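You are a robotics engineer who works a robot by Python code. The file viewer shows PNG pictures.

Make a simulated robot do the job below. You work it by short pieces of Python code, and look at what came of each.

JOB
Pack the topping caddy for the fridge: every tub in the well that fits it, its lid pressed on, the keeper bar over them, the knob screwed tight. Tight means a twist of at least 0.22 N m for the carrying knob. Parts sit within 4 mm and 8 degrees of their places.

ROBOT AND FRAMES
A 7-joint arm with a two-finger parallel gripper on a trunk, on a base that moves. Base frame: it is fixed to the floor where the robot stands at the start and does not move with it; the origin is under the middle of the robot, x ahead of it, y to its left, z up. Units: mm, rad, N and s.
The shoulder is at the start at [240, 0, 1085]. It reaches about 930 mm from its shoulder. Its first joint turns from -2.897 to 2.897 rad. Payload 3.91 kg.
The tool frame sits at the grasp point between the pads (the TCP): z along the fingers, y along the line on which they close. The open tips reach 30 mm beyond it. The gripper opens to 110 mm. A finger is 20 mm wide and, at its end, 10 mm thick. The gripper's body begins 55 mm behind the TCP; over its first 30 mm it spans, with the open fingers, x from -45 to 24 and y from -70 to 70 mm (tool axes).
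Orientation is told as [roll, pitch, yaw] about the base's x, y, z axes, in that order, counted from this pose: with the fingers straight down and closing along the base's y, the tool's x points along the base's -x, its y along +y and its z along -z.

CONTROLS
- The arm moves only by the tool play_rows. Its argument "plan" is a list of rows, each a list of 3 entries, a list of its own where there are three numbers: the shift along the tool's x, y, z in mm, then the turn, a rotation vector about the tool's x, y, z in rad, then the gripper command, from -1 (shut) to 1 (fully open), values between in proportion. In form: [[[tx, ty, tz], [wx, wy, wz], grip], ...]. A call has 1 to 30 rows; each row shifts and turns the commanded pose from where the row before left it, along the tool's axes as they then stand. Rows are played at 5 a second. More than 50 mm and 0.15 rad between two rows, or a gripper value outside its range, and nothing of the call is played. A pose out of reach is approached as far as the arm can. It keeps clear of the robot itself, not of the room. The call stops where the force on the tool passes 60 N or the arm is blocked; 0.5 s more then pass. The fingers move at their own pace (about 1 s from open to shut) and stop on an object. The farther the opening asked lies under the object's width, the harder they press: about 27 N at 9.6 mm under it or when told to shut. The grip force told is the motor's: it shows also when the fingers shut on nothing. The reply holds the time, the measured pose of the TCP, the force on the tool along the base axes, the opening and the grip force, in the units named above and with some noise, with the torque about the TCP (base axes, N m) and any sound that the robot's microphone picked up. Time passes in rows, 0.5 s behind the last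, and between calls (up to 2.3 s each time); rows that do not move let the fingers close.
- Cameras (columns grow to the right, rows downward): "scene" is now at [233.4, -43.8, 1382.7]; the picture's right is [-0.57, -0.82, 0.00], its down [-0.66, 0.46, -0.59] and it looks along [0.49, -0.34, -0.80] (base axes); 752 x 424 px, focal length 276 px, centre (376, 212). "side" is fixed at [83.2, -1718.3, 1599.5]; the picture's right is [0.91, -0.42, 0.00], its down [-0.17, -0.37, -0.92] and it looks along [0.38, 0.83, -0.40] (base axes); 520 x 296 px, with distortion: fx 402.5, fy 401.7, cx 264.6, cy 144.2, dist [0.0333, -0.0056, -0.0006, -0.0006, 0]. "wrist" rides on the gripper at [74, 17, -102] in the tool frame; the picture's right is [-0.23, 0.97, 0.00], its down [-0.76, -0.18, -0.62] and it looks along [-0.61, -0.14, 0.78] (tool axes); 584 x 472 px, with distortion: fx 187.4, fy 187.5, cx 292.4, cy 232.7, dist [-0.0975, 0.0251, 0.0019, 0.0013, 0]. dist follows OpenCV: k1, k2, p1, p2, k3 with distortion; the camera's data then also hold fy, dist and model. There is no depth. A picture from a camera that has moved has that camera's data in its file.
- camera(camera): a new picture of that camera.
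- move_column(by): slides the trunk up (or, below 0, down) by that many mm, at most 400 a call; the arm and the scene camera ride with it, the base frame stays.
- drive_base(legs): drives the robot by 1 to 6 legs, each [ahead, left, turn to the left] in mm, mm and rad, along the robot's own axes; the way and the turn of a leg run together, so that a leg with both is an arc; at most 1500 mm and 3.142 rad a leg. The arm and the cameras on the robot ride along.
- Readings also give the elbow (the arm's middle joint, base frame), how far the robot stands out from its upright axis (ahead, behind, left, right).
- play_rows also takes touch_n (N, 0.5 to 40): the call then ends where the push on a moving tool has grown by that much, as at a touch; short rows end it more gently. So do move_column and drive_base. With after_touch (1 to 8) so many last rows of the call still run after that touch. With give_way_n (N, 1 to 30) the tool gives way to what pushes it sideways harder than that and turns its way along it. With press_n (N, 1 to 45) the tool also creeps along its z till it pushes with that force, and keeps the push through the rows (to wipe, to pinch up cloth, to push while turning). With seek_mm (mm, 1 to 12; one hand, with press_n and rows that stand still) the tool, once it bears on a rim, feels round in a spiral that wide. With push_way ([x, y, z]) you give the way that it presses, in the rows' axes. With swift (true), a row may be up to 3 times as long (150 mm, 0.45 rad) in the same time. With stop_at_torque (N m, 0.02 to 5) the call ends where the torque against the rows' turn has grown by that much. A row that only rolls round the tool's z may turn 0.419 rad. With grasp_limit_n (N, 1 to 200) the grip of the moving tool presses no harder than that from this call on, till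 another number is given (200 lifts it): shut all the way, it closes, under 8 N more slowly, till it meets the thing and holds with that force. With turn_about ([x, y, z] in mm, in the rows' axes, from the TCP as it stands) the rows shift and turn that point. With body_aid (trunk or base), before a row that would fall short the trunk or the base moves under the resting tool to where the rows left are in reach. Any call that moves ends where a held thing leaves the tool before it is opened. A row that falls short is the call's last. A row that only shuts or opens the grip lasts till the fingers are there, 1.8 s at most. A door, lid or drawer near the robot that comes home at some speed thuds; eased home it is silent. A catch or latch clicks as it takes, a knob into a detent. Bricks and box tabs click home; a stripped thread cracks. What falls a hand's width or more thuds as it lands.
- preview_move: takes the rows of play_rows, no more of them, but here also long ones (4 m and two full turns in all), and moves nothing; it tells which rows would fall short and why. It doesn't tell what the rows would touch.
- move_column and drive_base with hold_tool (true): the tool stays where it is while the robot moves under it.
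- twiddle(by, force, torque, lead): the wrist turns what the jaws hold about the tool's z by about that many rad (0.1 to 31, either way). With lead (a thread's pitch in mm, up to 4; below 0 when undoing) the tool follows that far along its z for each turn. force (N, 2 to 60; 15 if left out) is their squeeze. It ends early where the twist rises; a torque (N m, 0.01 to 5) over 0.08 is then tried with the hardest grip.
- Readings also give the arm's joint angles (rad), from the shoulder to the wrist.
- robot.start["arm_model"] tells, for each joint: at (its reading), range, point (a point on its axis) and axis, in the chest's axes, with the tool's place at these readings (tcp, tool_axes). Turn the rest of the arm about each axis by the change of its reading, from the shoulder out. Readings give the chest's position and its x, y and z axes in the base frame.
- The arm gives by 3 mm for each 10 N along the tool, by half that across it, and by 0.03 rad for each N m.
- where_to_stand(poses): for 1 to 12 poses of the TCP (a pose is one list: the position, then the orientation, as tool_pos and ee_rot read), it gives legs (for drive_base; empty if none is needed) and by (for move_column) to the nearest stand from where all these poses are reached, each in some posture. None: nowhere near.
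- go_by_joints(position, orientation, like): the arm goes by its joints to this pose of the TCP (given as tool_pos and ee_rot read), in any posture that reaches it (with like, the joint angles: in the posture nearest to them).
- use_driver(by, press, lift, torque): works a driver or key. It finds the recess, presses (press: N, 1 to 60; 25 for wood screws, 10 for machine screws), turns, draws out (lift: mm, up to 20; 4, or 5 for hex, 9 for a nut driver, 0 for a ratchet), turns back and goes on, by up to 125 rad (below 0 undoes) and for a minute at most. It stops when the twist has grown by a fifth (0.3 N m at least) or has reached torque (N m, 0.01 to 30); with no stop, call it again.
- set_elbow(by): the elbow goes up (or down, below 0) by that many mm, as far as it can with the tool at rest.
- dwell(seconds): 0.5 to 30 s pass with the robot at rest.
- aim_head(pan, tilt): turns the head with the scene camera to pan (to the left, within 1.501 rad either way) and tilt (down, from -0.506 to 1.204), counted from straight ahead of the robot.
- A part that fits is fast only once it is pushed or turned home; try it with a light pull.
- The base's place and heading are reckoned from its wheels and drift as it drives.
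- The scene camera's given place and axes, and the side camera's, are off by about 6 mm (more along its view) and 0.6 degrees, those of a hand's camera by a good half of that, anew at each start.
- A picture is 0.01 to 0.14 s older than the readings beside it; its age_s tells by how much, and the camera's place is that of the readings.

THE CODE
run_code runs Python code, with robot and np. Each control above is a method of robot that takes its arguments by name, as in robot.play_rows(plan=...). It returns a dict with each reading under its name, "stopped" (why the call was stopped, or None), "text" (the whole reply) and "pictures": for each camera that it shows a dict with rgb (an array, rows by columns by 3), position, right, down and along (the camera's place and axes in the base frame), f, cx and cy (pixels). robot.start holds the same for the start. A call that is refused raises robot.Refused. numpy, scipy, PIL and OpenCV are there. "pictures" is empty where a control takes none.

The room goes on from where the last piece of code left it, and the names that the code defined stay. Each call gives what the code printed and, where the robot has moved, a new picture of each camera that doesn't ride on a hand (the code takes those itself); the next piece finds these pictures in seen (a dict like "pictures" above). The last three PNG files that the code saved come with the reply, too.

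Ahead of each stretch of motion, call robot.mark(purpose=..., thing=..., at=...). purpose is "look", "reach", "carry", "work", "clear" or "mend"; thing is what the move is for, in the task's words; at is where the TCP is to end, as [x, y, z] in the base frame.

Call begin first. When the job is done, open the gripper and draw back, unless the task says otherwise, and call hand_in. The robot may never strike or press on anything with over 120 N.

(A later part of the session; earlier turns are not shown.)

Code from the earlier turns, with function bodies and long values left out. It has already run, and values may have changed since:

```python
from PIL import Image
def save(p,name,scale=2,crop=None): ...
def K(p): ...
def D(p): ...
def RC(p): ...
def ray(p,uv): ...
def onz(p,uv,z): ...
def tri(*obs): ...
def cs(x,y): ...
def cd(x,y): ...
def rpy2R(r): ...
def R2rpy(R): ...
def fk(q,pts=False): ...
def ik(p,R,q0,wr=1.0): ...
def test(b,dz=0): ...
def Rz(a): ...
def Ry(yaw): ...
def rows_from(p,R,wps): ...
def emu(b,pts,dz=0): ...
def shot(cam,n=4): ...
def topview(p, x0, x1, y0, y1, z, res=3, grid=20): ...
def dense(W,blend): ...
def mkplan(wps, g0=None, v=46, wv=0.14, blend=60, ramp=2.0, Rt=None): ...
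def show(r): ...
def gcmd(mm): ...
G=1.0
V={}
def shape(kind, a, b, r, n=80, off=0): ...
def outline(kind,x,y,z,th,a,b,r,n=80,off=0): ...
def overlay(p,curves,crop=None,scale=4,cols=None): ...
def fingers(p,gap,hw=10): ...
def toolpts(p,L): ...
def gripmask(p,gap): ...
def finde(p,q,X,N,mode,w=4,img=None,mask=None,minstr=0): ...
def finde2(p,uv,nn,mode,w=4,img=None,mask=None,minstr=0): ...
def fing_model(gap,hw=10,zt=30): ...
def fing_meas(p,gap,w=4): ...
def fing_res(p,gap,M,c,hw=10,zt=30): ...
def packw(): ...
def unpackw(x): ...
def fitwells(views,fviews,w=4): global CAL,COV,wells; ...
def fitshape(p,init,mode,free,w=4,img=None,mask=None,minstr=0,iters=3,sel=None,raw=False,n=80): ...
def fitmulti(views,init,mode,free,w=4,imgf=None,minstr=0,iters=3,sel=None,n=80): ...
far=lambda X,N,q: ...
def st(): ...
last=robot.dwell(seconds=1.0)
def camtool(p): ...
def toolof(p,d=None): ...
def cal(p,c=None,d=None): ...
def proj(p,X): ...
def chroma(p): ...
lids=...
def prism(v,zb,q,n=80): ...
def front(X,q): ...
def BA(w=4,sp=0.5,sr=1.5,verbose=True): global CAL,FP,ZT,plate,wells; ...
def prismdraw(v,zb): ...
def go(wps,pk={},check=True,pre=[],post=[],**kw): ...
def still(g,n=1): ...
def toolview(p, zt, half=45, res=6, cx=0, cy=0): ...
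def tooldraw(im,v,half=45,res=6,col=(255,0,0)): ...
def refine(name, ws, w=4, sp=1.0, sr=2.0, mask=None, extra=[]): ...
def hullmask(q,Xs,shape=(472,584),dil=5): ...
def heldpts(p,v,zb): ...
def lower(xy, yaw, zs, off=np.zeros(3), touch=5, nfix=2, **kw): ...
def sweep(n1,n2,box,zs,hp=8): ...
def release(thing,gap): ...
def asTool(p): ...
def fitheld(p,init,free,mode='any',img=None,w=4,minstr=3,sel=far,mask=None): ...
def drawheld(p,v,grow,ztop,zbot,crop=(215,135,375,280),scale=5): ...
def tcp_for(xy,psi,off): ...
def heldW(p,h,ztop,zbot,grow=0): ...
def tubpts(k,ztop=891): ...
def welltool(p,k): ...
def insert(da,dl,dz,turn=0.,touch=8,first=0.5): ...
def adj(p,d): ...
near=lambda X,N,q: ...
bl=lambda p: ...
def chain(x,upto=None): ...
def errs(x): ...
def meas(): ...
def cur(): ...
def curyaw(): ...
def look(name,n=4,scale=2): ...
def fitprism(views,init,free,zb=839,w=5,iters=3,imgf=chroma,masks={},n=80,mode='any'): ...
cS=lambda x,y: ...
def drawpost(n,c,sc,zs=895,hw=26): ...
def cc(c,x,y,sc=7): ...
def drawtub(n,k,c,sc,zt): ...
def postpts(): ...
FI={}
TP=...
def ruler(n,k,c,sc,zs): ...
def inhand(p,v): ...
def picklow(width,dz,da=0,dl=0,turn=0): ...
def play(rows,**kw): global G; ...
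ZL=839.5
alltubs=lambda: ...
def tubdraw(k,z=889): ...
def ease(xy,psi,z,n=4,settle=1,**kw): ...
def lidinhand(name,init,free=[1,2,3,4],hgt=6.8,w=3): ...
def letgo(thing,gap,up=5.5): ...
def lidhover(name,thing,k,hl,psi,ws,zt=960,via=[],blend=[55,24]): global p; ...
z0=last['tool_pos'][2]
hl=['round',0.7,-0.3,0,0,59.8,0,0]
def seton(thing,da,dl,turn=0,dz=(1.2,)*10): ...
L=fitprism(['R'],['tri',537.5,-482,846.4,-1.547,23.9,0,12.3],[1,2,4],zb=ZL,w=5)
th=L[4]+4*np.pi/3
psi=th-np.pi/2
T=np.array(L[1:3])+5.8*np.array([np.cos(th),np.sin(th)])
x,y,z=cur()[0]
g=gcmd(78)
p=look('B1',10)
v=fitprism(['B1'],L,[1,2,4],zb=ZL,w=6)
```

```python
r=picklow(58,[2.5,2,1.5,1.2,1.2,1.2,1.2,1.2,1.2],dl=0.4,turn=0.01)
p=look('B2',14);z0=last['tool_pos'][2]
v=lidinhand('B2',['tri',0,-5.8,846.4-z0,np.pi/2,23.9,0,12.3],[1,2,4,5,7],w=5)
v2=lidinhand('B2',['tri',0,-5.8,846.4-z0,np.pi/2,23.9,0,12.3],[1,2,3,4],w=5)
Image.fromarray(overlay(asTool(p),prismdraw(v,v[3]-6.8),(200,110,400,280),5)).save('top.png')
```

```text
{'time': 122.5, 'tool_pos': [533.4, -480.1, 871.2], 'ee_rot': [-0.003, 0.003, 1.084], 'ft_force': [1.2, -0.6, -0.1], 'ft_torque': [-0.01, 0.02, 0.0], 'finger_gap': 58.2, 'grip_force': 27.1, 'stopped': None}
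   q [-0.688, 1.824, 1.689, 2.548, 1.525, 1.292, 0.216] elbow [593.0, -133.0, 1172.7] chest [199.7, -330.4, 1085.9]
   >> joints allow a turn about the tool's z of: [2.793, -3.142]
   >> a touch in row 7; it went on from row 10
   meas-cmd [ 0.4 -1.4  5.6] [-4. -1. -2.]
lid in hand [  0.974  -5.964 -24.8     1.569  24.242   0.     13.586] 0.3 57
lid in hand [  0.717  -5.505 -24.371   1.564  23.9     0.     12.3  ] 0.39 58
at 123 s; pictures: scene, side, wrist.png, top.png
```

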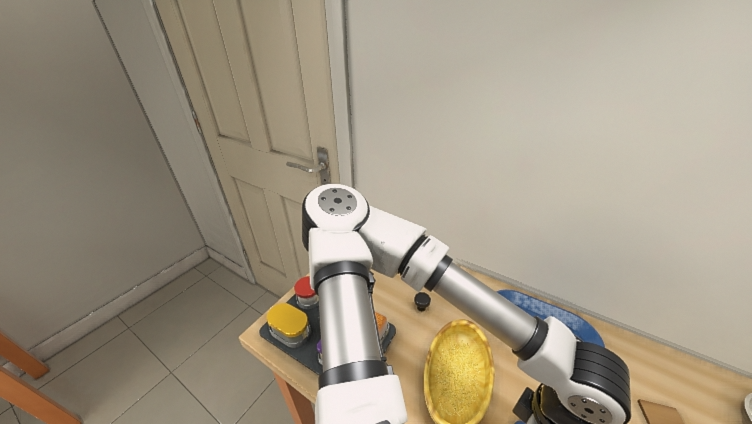

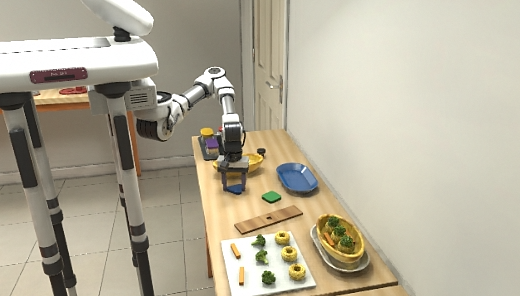

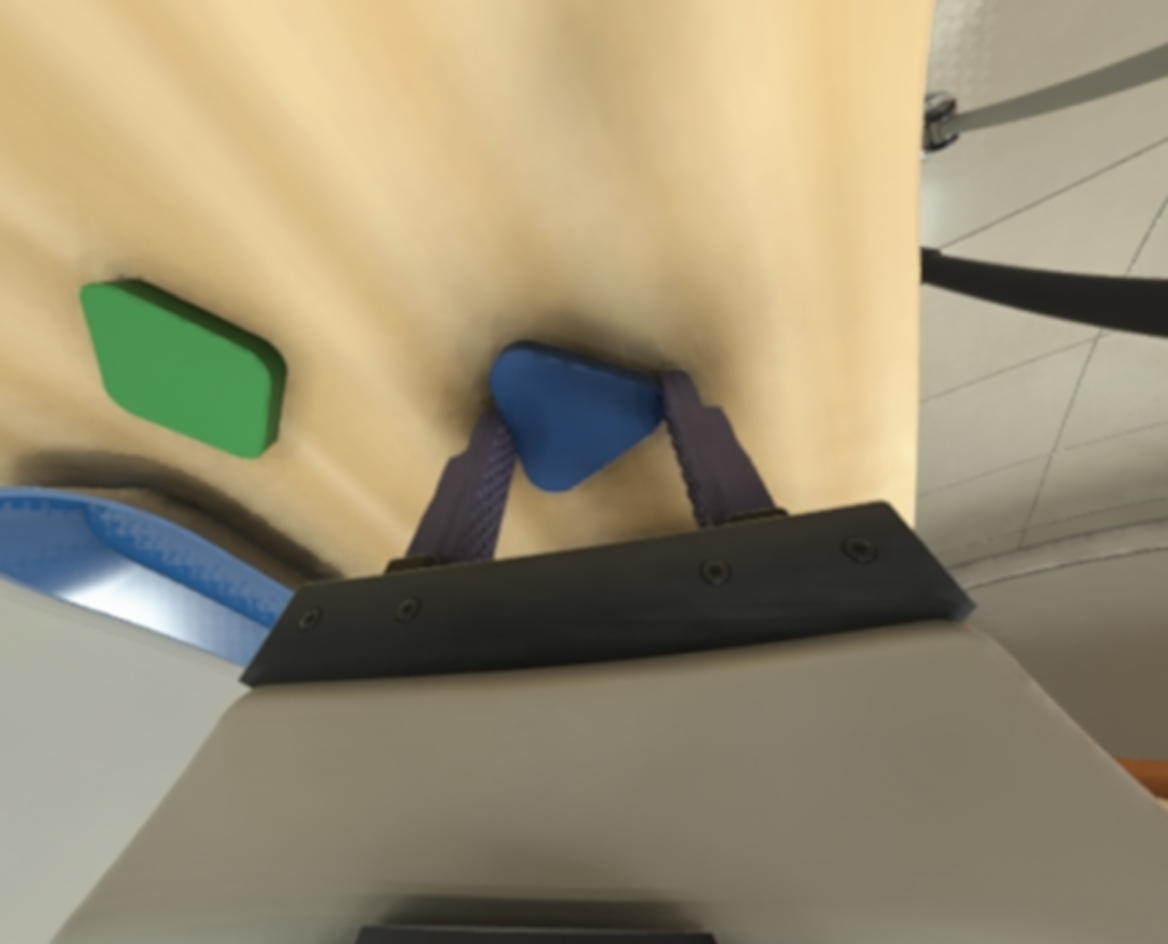

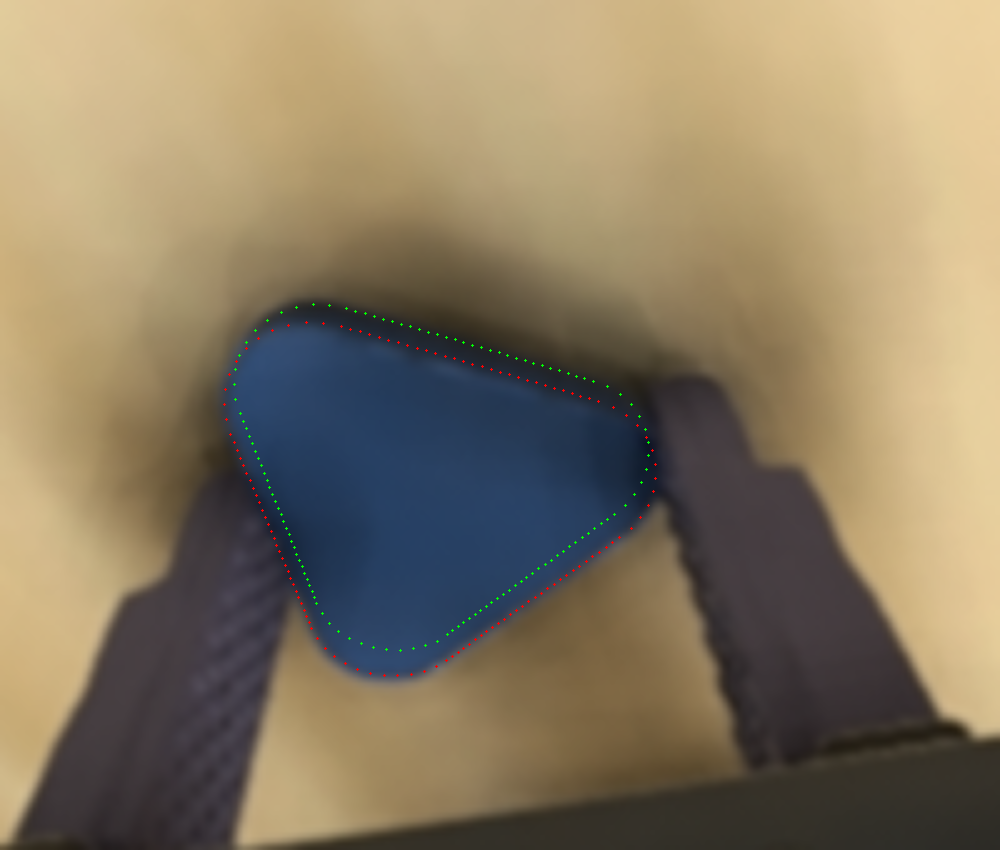

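```python
f_=fitmulti(['R3','Y3','O'],FI['tri'],'any',[1,2,3,4,5,7],w=3,minstr=5,sel=far)
TP['tri']=[651.0,-83.6,-0.172]
hl=['tri',0.8,-5.7,0,1.568,24,0,13]
a,d=lidhover('B3','blue triangle lid','tri',hl,TP['tri'][2]+4*np.pi/3-1.568,['tri','sq','rect','round'],zt=968,via=[[655,-300,972,1.9,G]],blend=[35,150,26])
```

```text
tri [650.667 -83.215 886.658  -0.176  19.809   0.      8.607] rms 0.78 [63, 48, 61]
20 rows
{'time': 126.6, 'tool_pos': [646.4, -88.0, 923.6], 'ee_rot': [-0.003, 0.003, 2.448], 'ft_force': [-0.3, 0.1, -0.1], 'ft_torque': [0.0, 0.0, -0.01], 'finger_gap': 58.2, 'grip_force': 26.8, 'stopped': None}
   q [-1.658, 1.798, 1.587, 2.082, 1.381, 1.443, 0.283] elbow [306.9, 23.8, 1164.9] chest [199.7, -330.4, 1085.9]
   >> joints allow a turn about the tool's z of: [2.618, -2.094]
   meas-cmd [-1.6  0.5 -0.1] [ 0. -4. -1.]
refined [646.847 -89.086 923.693] [-0.003  0.     2.448] vs reading [ 0.447 -1.086  0.093] n [7, 24, 2, 0, 74] med 0.15
from hand (ahead,left,up) [  0.329  -6.776 -34.712] turn -2.62
at 127 s; pictures: scene, side, wrist.png, top.png
```

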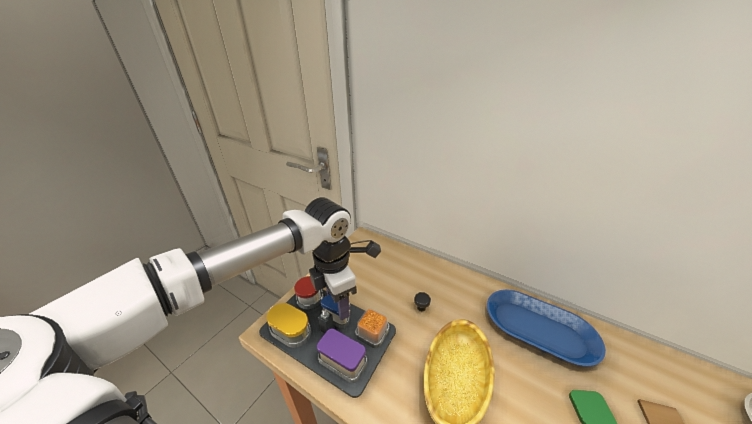

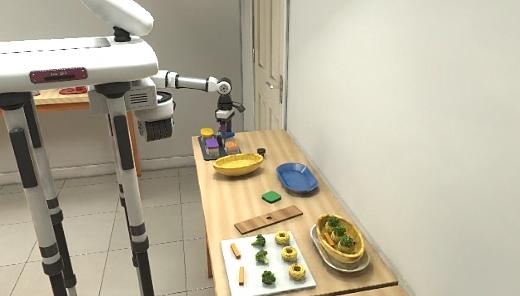

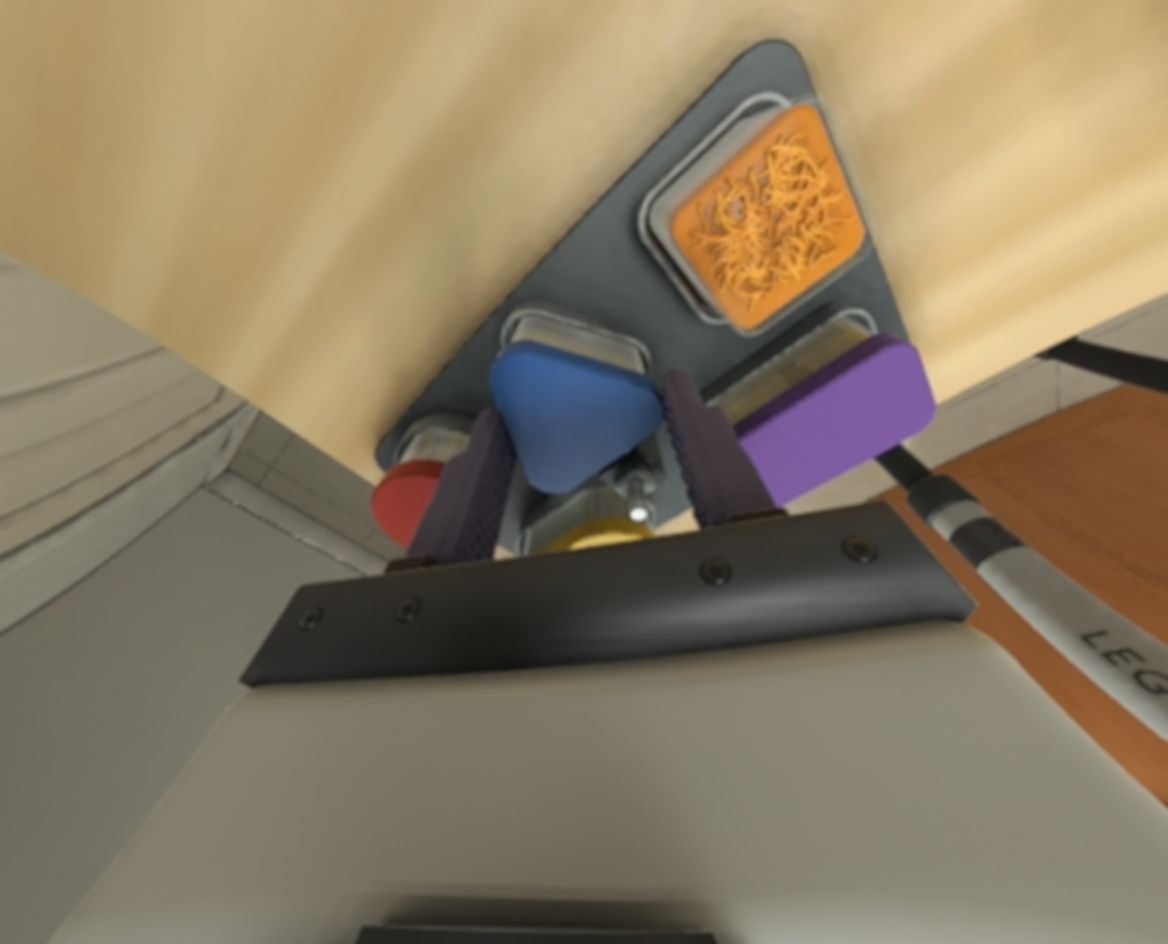

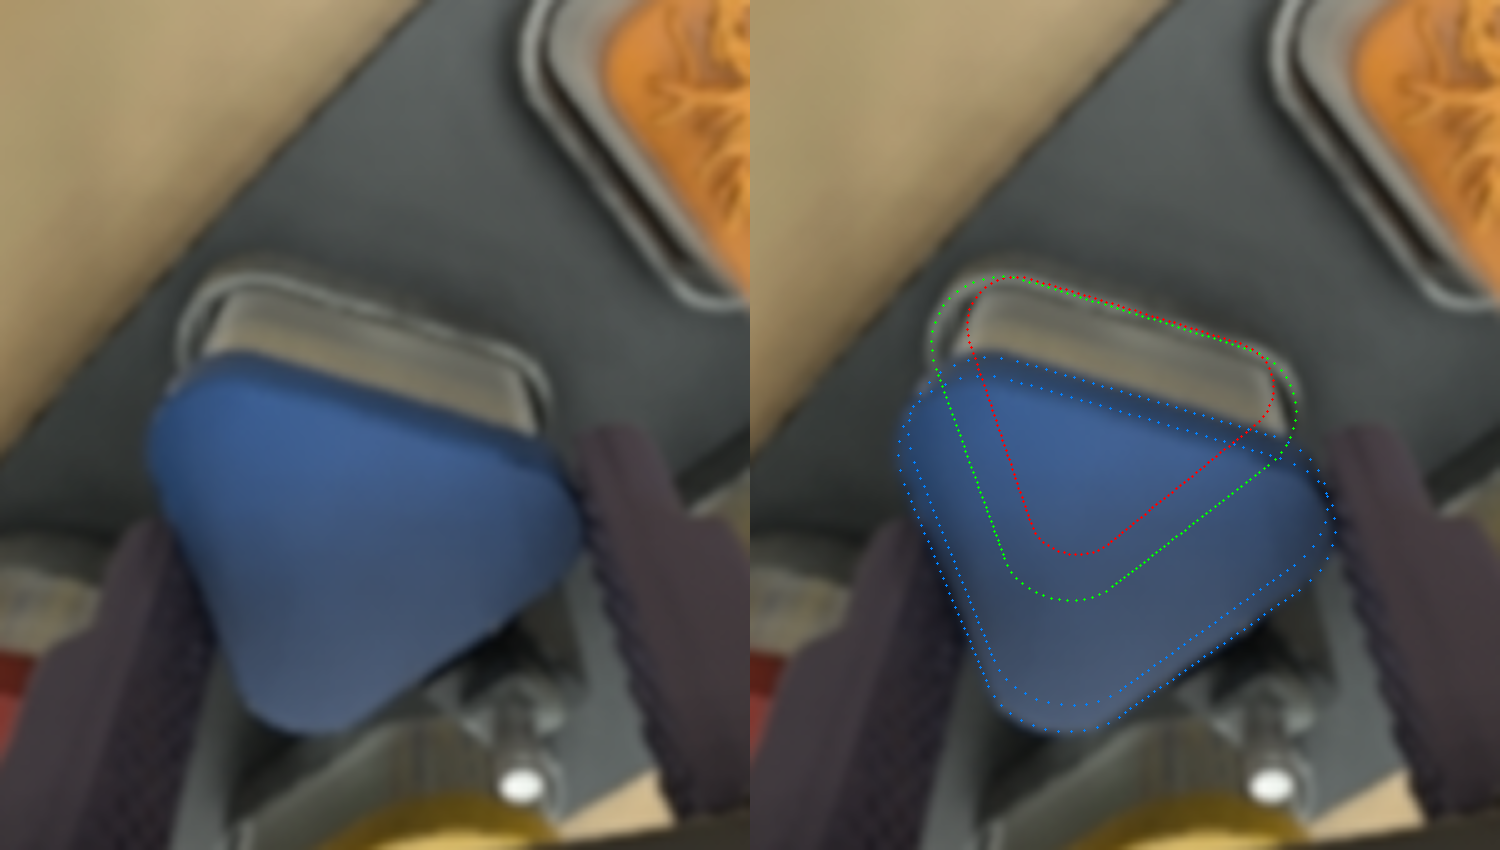

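```python
r=seton('blue triangle lid',0.2,-0.9)
p=look('B4',10)
```

```text
{'time': 129.1, 'tool_pos': [647.9, -87.5, 915.4], 'ee_rot': [-0.003, 0.005, 2.448], 'ft_force': [-1.1, 1.1, 0.2], 'ft_torque': [0.02, -0.04, -0.02], 'finger_gap': 58.2, 'grip_force': 27.4, 'stopped': "stopped in row 10: the force on the tool changed by as much as was asked; the commanded pose now lies on the row's line, as far along as the tool got"}
   q [-1.653, 1.789, 1.604, 2.08, 1.396, 1.435, 0.283] elbow [306.4, 21.7, 1162.6] chest [199.7, -330.4, 1085.8]
   >> joints allow a turn about the tool's z of: [2.618, -2.269]
   >> stopped in row 10: the force on the tool changed by as much as was asked; the commanded pose now lies on the row's line, as far along as the tool got
   meas-cmd [-0.4  0.1 -0. ] [-1. -6. -1.]
height over pick 44.2
{'time': 130.2, 'tool_pos': [647.7, -87.6, 914.9], 'ee_rot': [-0.007, 0.003, 2.445], 'ft_force': [-0.8, -1.6, 23.4], 'ft_torque': [0.07, 0.02, -0.01], 'finger_gap': 58.2, 'grip_force': 27.1, 'stopped': None}
   q [-1.653, 1.787, 1.607, 2.08, 1.405, 1.431, 0.281] elbow [308.6, 25.6, 1163.1] chest [197.5, -329.8, 1087.2]
   >> mean force: [-0.89, -1.11, 17.16]
   >> joints allow a turn about the tool's z of: [2.618, -2.618]
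   >> heard: snap
   meas-cmd [-0.6  0.  -0. ] [ 3. -6. -4.]
at 133 s; pictures: scene, side, wrist.png
```

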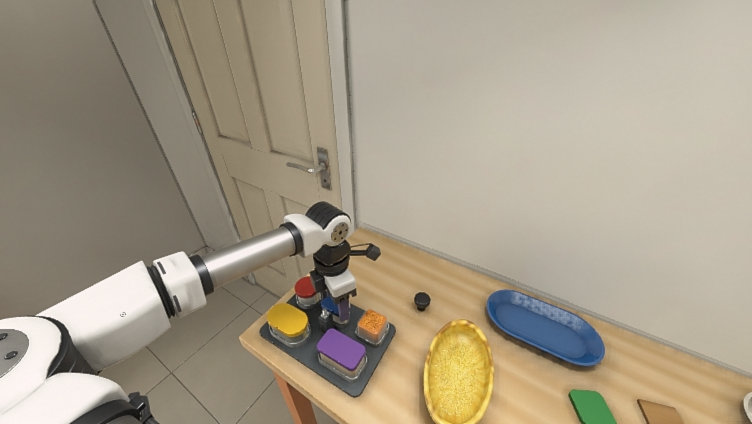

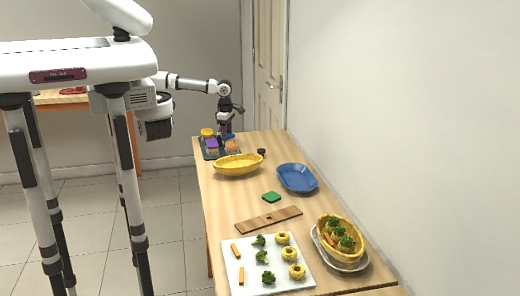

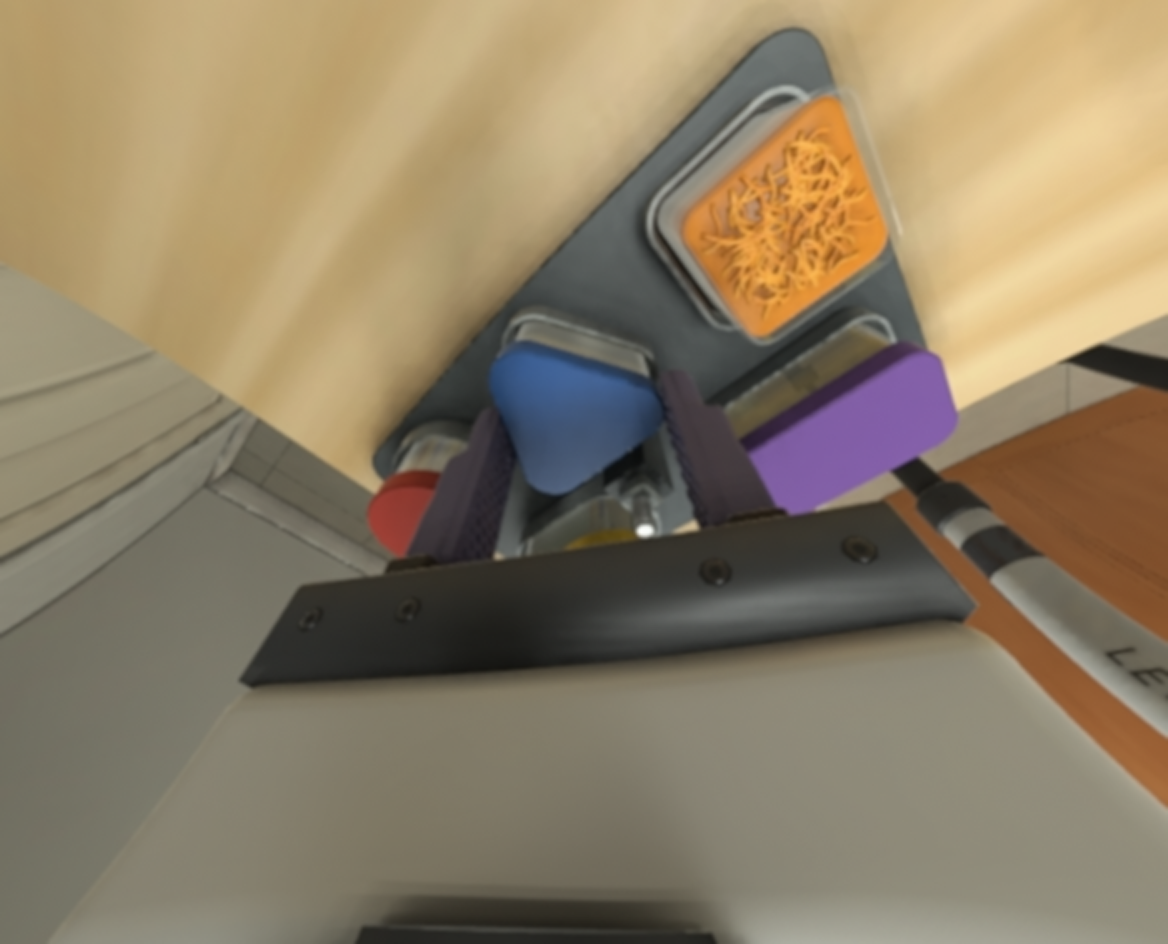

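```python
L=fitprism(['B1','B2','U','W'],['sq',634,-591,846.4,0.272,57,0,11],[1,2,4],zb=ZL,w=5);lids['sq']=L
psi=L[4]+np.pi/2
letgo('blue triangle lid',67,up=8)
x,y,z=cur()[0]
robot.mark(purpose='reach',thing='green square lid',at=[round(L[1]),round(L[2]),870])
g=gcmd(76)
go([[x,y,968,2.44,G],[L[1],L[2],962,psi,g],[L[1],L[2],877.5,psi,g]],blend=[25,50],v=46,ramp=2.5)
p=look('G1',10)
v=fitprism(['G1'],L,[1,2,4],zb=ZL,w=6);a,d=inhand(p,v)
if abs(a[0])<4 and abs(a[1])<4:
    r=picklow(56,[2.5,2,1.5,1.2,1.2,1.2,1.2,1.2,1.2],da=a[0]*.7,dl=a[1]*.7,turn=d+np.pi/2)
    p=look('G2',14);z0=last['tool_pos'][2]
    v=lidinhand('G2',['sq',0,0,846.4-z0,0,57,0,11],[1,2,4,5,7],w=5)
    Image.fromarray(overlay(asTool(p),prismdraw(v,v[3]-6.8),(200,110,400,280),5)).save('top.png')
```

```text
sq [ 635.547 -591.278  846.4      0.269   57.       0.      11.   ] rms 1.28 [80, 75, 80, 74]
{'time': 134.0, 'tool_pos': [648.8, -87.4, 913.2], 'ee_rot': [-0.004, 0.005, 2.446], 'ft_force': [1.5, 0.4, -0.6], 'ft_torque': [-0.02, 0.01, -0.02], 'finger_gap': 67.5, 'grip_force': 0.1, 'stopped': None}
   q [-1.655, 1.785, 1.609, 2.08, 1.403, 1.429, 0.284] elbow [306.7, 23.6, 1162.5] chest [199.0, -330.5, 1087.1]
   >> joints allow a turn about the tool's z of: [2.618, -2.269]
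   meas-cmd [ 0.5  0.2 -9.7] [-0. -6. -3.]
16 rows
{'time': 137.6, 'tool_pos': [637.0, -592.4, 875.8], 'ee_rot': [-0.003, 0.001, 1.841], 'ft_force': [-0.8, -0.2, -0.2], 'ft_torque': [0.01, 0.01, 0.0], 'finger_gap': 75.6, 'grip_force': 0.1, 'stopped': None}
   q [-0.356, 1.819, 1.735, 2.072, 1.428, 1.311, -0.377] elbow [642.1, -241.5, 1170.4] chest [199.1, -330.4, 1087.0]
   >> joints allow a turn about the tool's z of: [3.316, -2.618]
   meas-cmd [ 1.5 -1.1 -1.7] [-0. -3.  1.]
sq [ 633.942 -590.891  846.4      0.267   57.       0.      11.   ] rms 0.67 [80]
from hand (ahead,left,up) [  2.118   2.907 -29.435] turn -1.574
{'time': 140.4, 'tool_pos': [631.4, -591.0, 869.4], 'ee_rot': [-0.002, 0.001, 1.841], 'ft_force': [0.2, 0.7, 0.6], 'ft_torque': [0.03, 0.0, 0.0], 'finger_gap': 55.6, 'grip_force': 26.6, 'stopped': None}
   q [-0.356, 1.813, 1.747, 2.089, 1.442, 1.3, -0.393] elbow [639.9, -241.3, 1167.2] chest [199.1, -330.4, 1087.0]
   >> joints allow a turn about the tool's z of: [3.316, -2.618]
   >> a touch in row 7; it went on from row 10
   meas-cmd [-1.9 -0.5  4.4] [-0. -2.  4.]
lid in hand [ -0.558  -0.31  -23.      0.003  56.787   0.     12.038] 0.34 48
at 140 s; pictures: scene, side, wrist.png, top.png
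```

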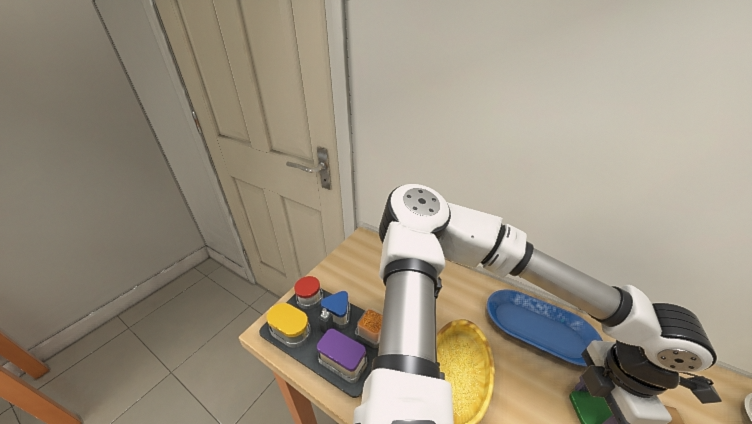

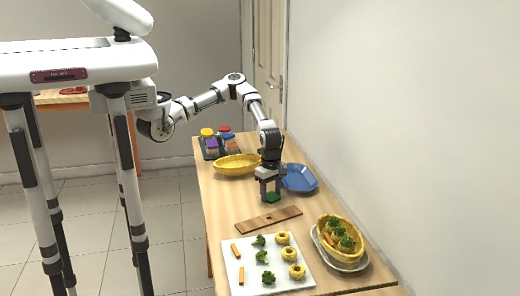

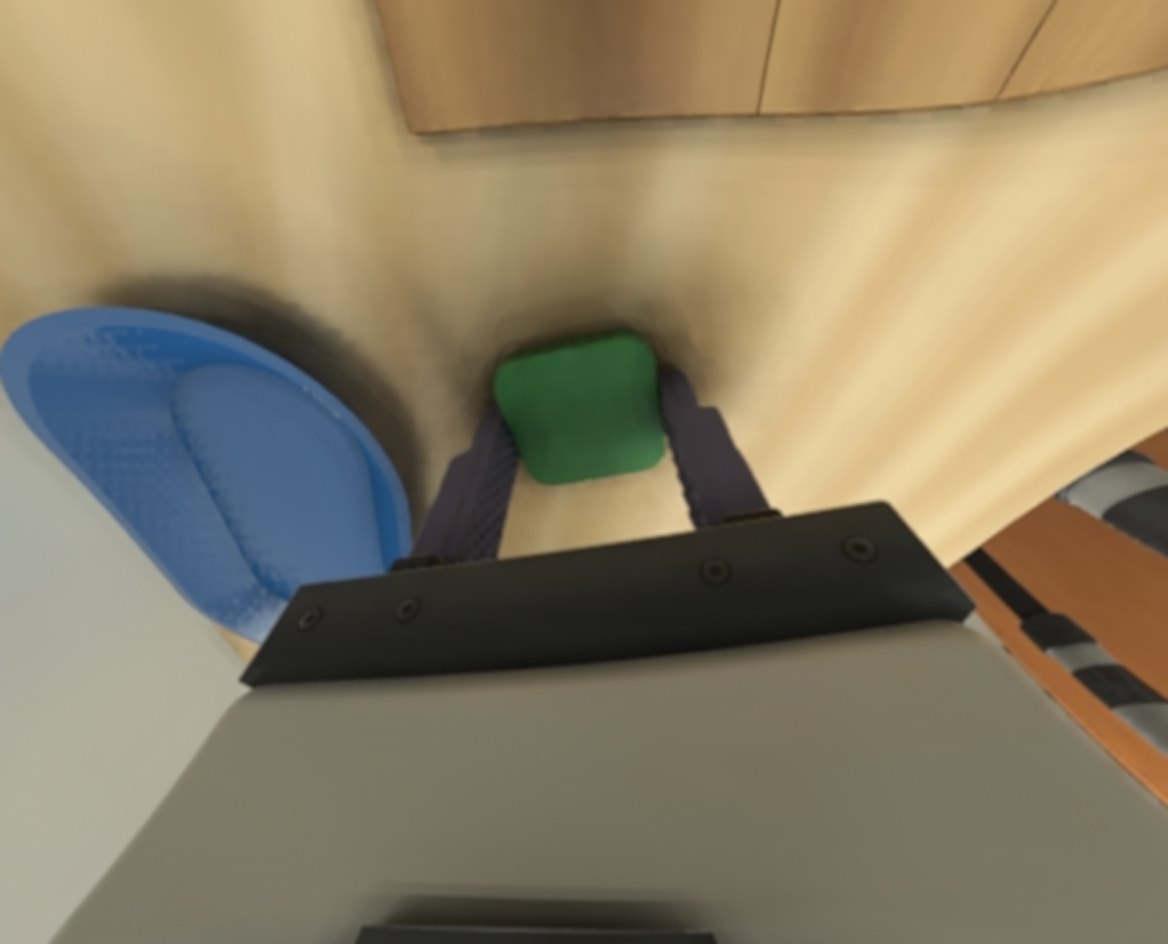

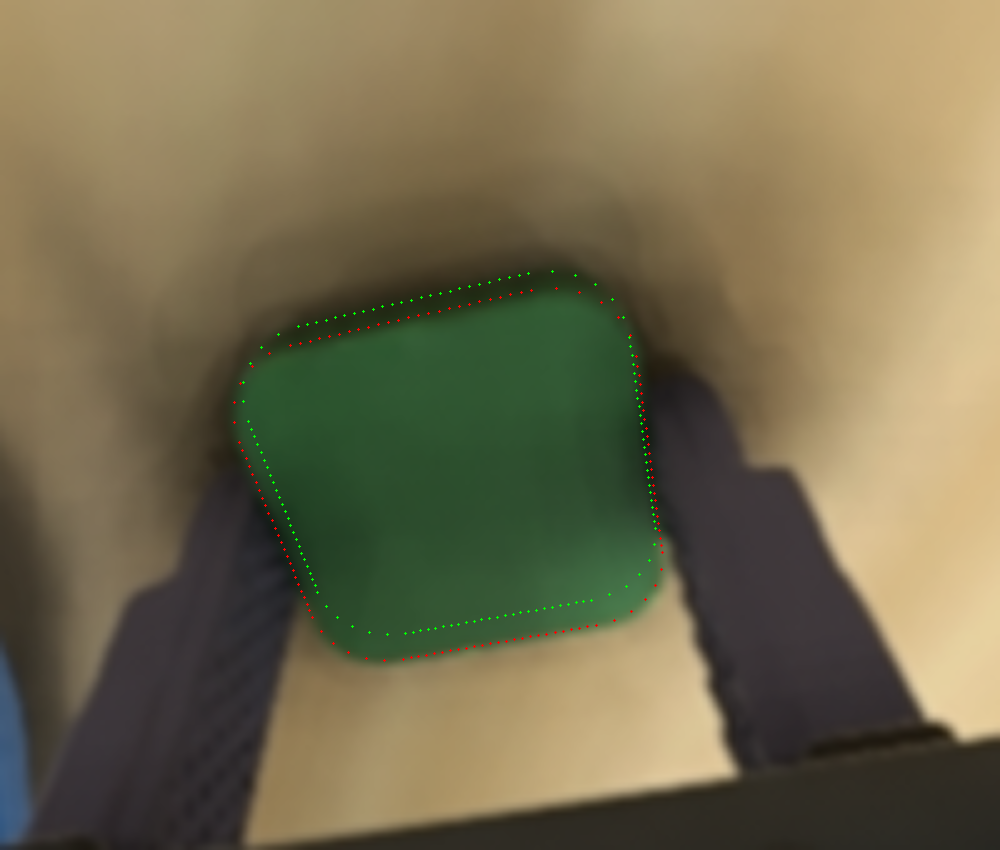

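```python
hl=['sq',-0.4,-0.3,0,0,57,0,11.5]
TP['sq']=[638.7,-172.9,1.395]
a,d=lidhover('G3','green square lid','sq',hl,1.395,['sq','rect','tri'],zt=968,blend=[45,28])
```

```text
20 rows
{'time': 144.5, 'tool_pos': [637.3, -172.1, 924.3], 'ee_rot': [0.0, 0.002, 1.396], 'ft_force': [-0.1, 0.1, 0.0], 'ft_torque': [0.02, 0.02, -0.01], 'finger_gap': 55.6, 'grip_force': 26.8, 'stopped': None}
   q [-1.564, 1.621, 1.47, 2.246, 1.466, 1.618, 1.056] elbow [341.0, 31.0, 1108.6] chest [199.1, -330.4, 1086.6]
   >> joints allow a turn about the tool's z of: [1.92, -4.014]
   meas-cmd [-1.2  0.4  2.4] [-2.  0.  1.]
refined [ 637.677 -172.112  923.474] [-0.001  0.002  1.397] vs reading [ 0.377 -0.012 -0.826] n [13, 16, 0, 71] med 0.27
from hand (ahead,left,up) [ -0.542  -1.101 -34.477] turn -0.002
at 145 s; pictures: scene, side, wrist.png, top.png
```

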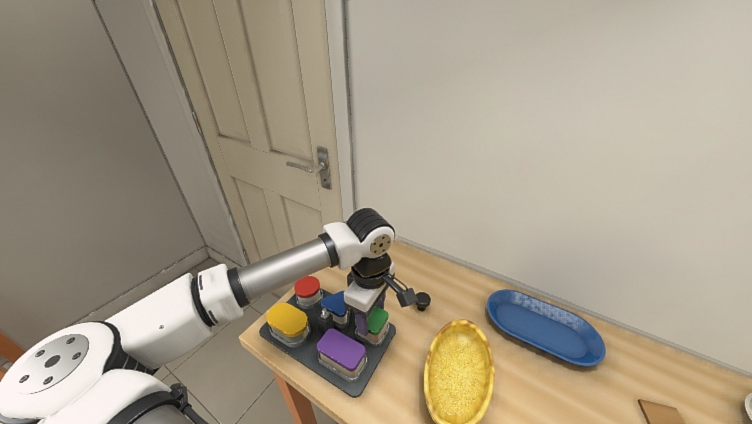

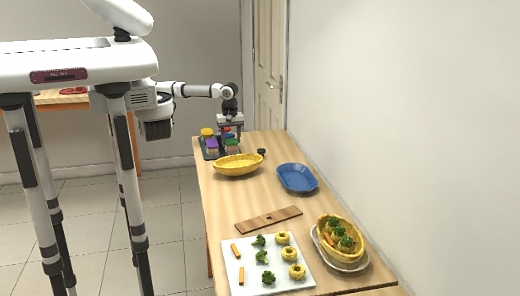

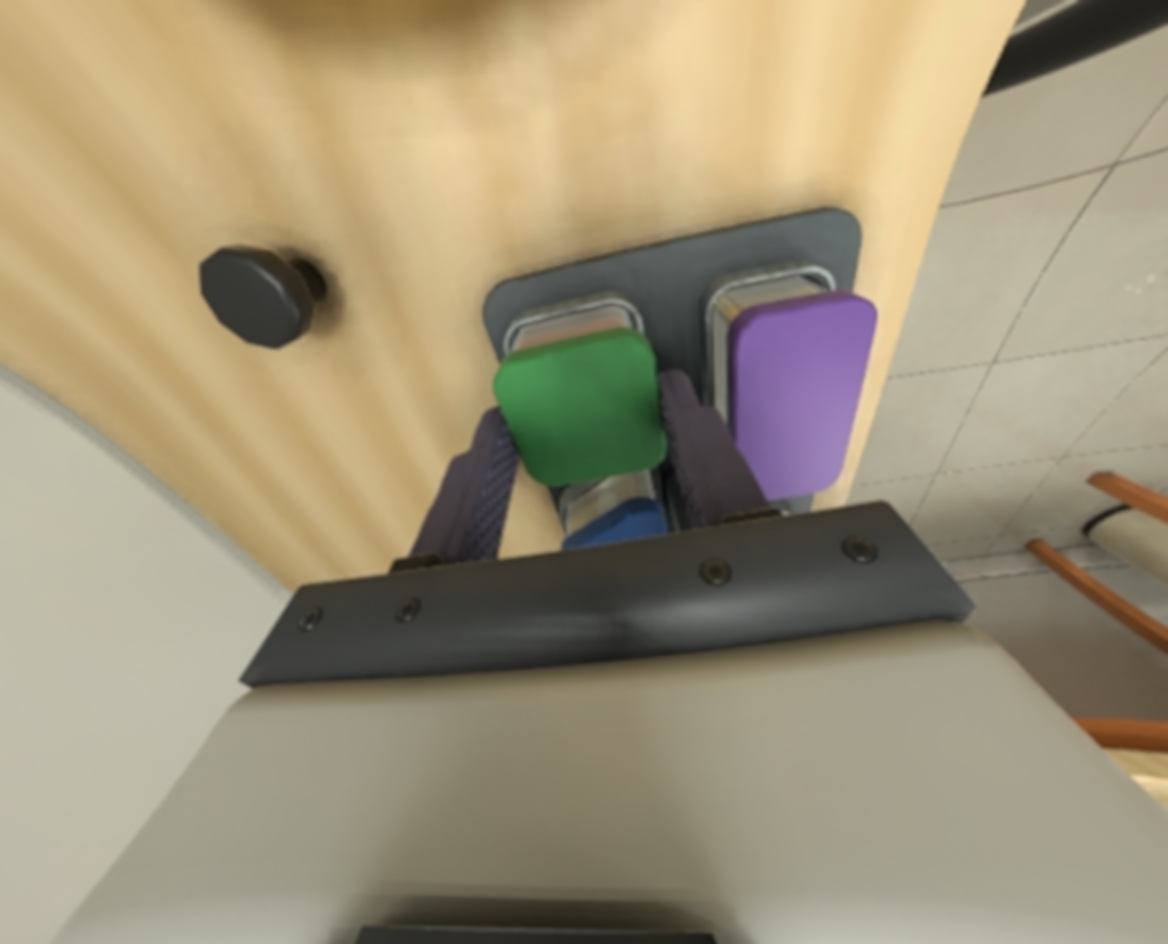

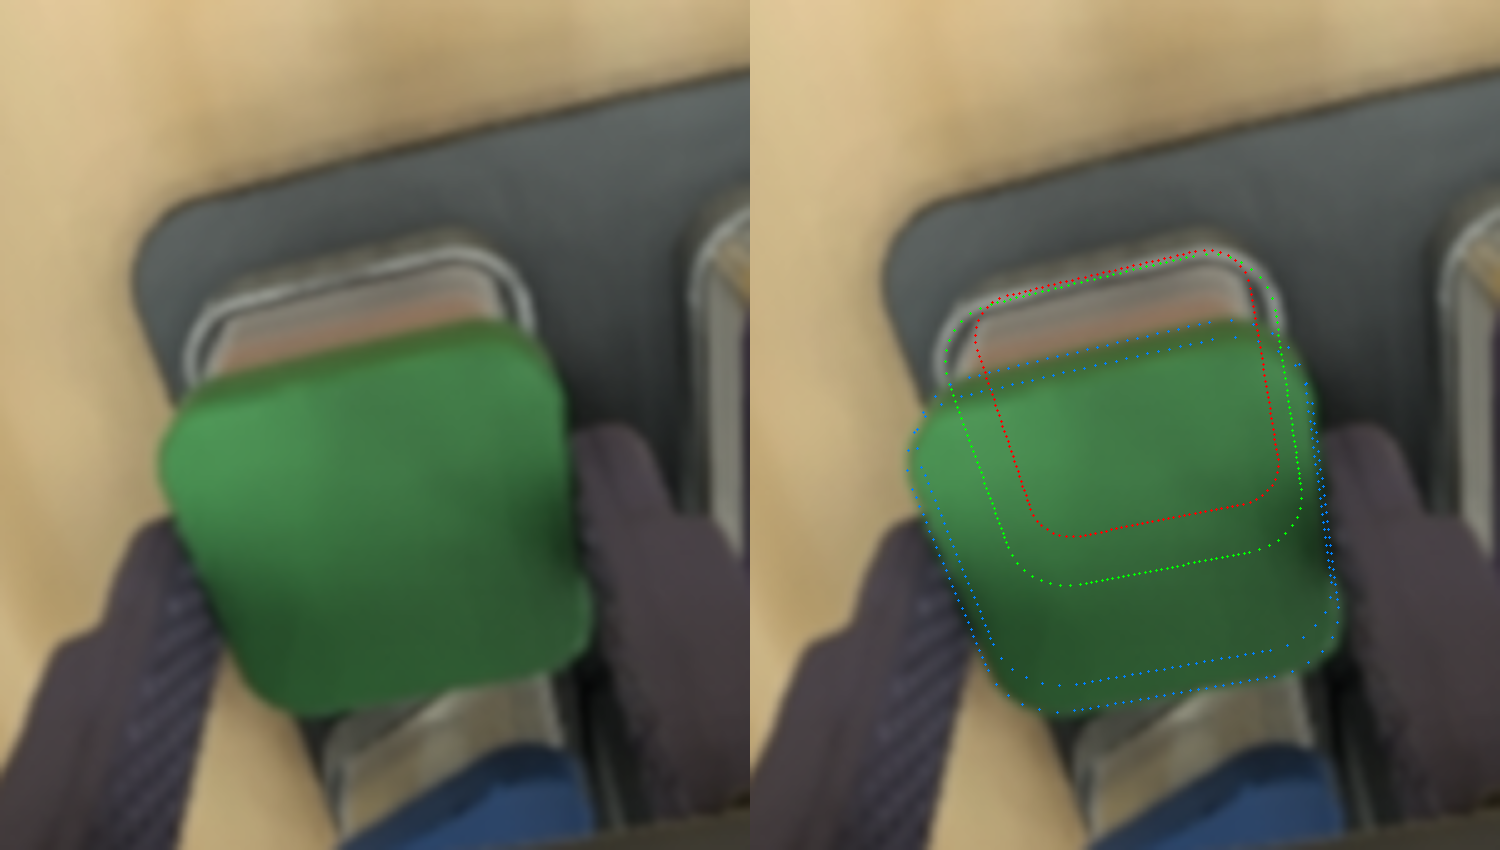

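```python
r=seton('green square lid',0,-0.6,dz=(1.5,1.5)+(1.2,)*10)
p=look('G4',10)
Image.fromarray(np.hstack([topview(cal(V['U']),430,700,-780,-650,847,4),topview(cal(V['R']),430,700,-780,-650,847,4),topview(cal(V['G2']),430,700,-780,-650,847,4)])).save('top.png')
save(V['U'],'top2.png',7,(400,0,584,120))
```

```text
{'time': 147.1, 'tool_pos': [638.9, -172.4, 915.0], 'ee_rot': [0.0, 0.002, 1.396], 'ft_force': [-0.8, -0.3, 0.6], 'ft_torque': [0.03, 0.03, -0.03], 'finger_gap': 55.6, 'grip_force': 26.8, 'stopped': "stopped in row 10: the force on the tool changed by as much as was asked; the commanded pose now lies on the row's line, as far along as the tool got"}
   q [-1.562, 1.613, 1.491, 2.246, 1.487, 1.606, 1.056] elbow [340.6, 28.3, 1100.5] chest [199.1, -330.4, 1086.6]
   >> joints allow a turn about the tool's z of: [1.92, -4.014]
   >> stopped in row 10: the force on the tool changed by as much as was asked; the commanded pose now lies on the row's line, as far along as the tool got
   meas-cmd [-0.1  0.1 -0. ] [-2.  0.  1.]
height over pick 45.6
{'time': 148.2, 'tool_pos': [639.0, -172.6, 914.6], 'ee_rot': [-0.004, -0.002, 1.396], 'ft_force': [1.2, -0.1, 9.3], 'ft_torque': [-0.01, -0.07, -0.04], 'finger_gap': 55.6, 'grip_force': 27.0, 'stopped': None}
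   q [-1.56, 1.613, 1.494, 2.246, 1.492, 1.602, 1.054] elbow [335.6, 31.2, 1105.0] chest [199.5, -330.3, 1085.3]
   >> mean force: [-0.04, -0.41, 17.93]
   >> joints allow a turn about the tool's z of: [1.92, -4.014]
   >> heard: snap
   meas-cmd [ 0.  -0.1  0. ] [ 1. -4.  1.]
at 149 s; pictures: scene, side, wrist.png, top.png, top2.png
```

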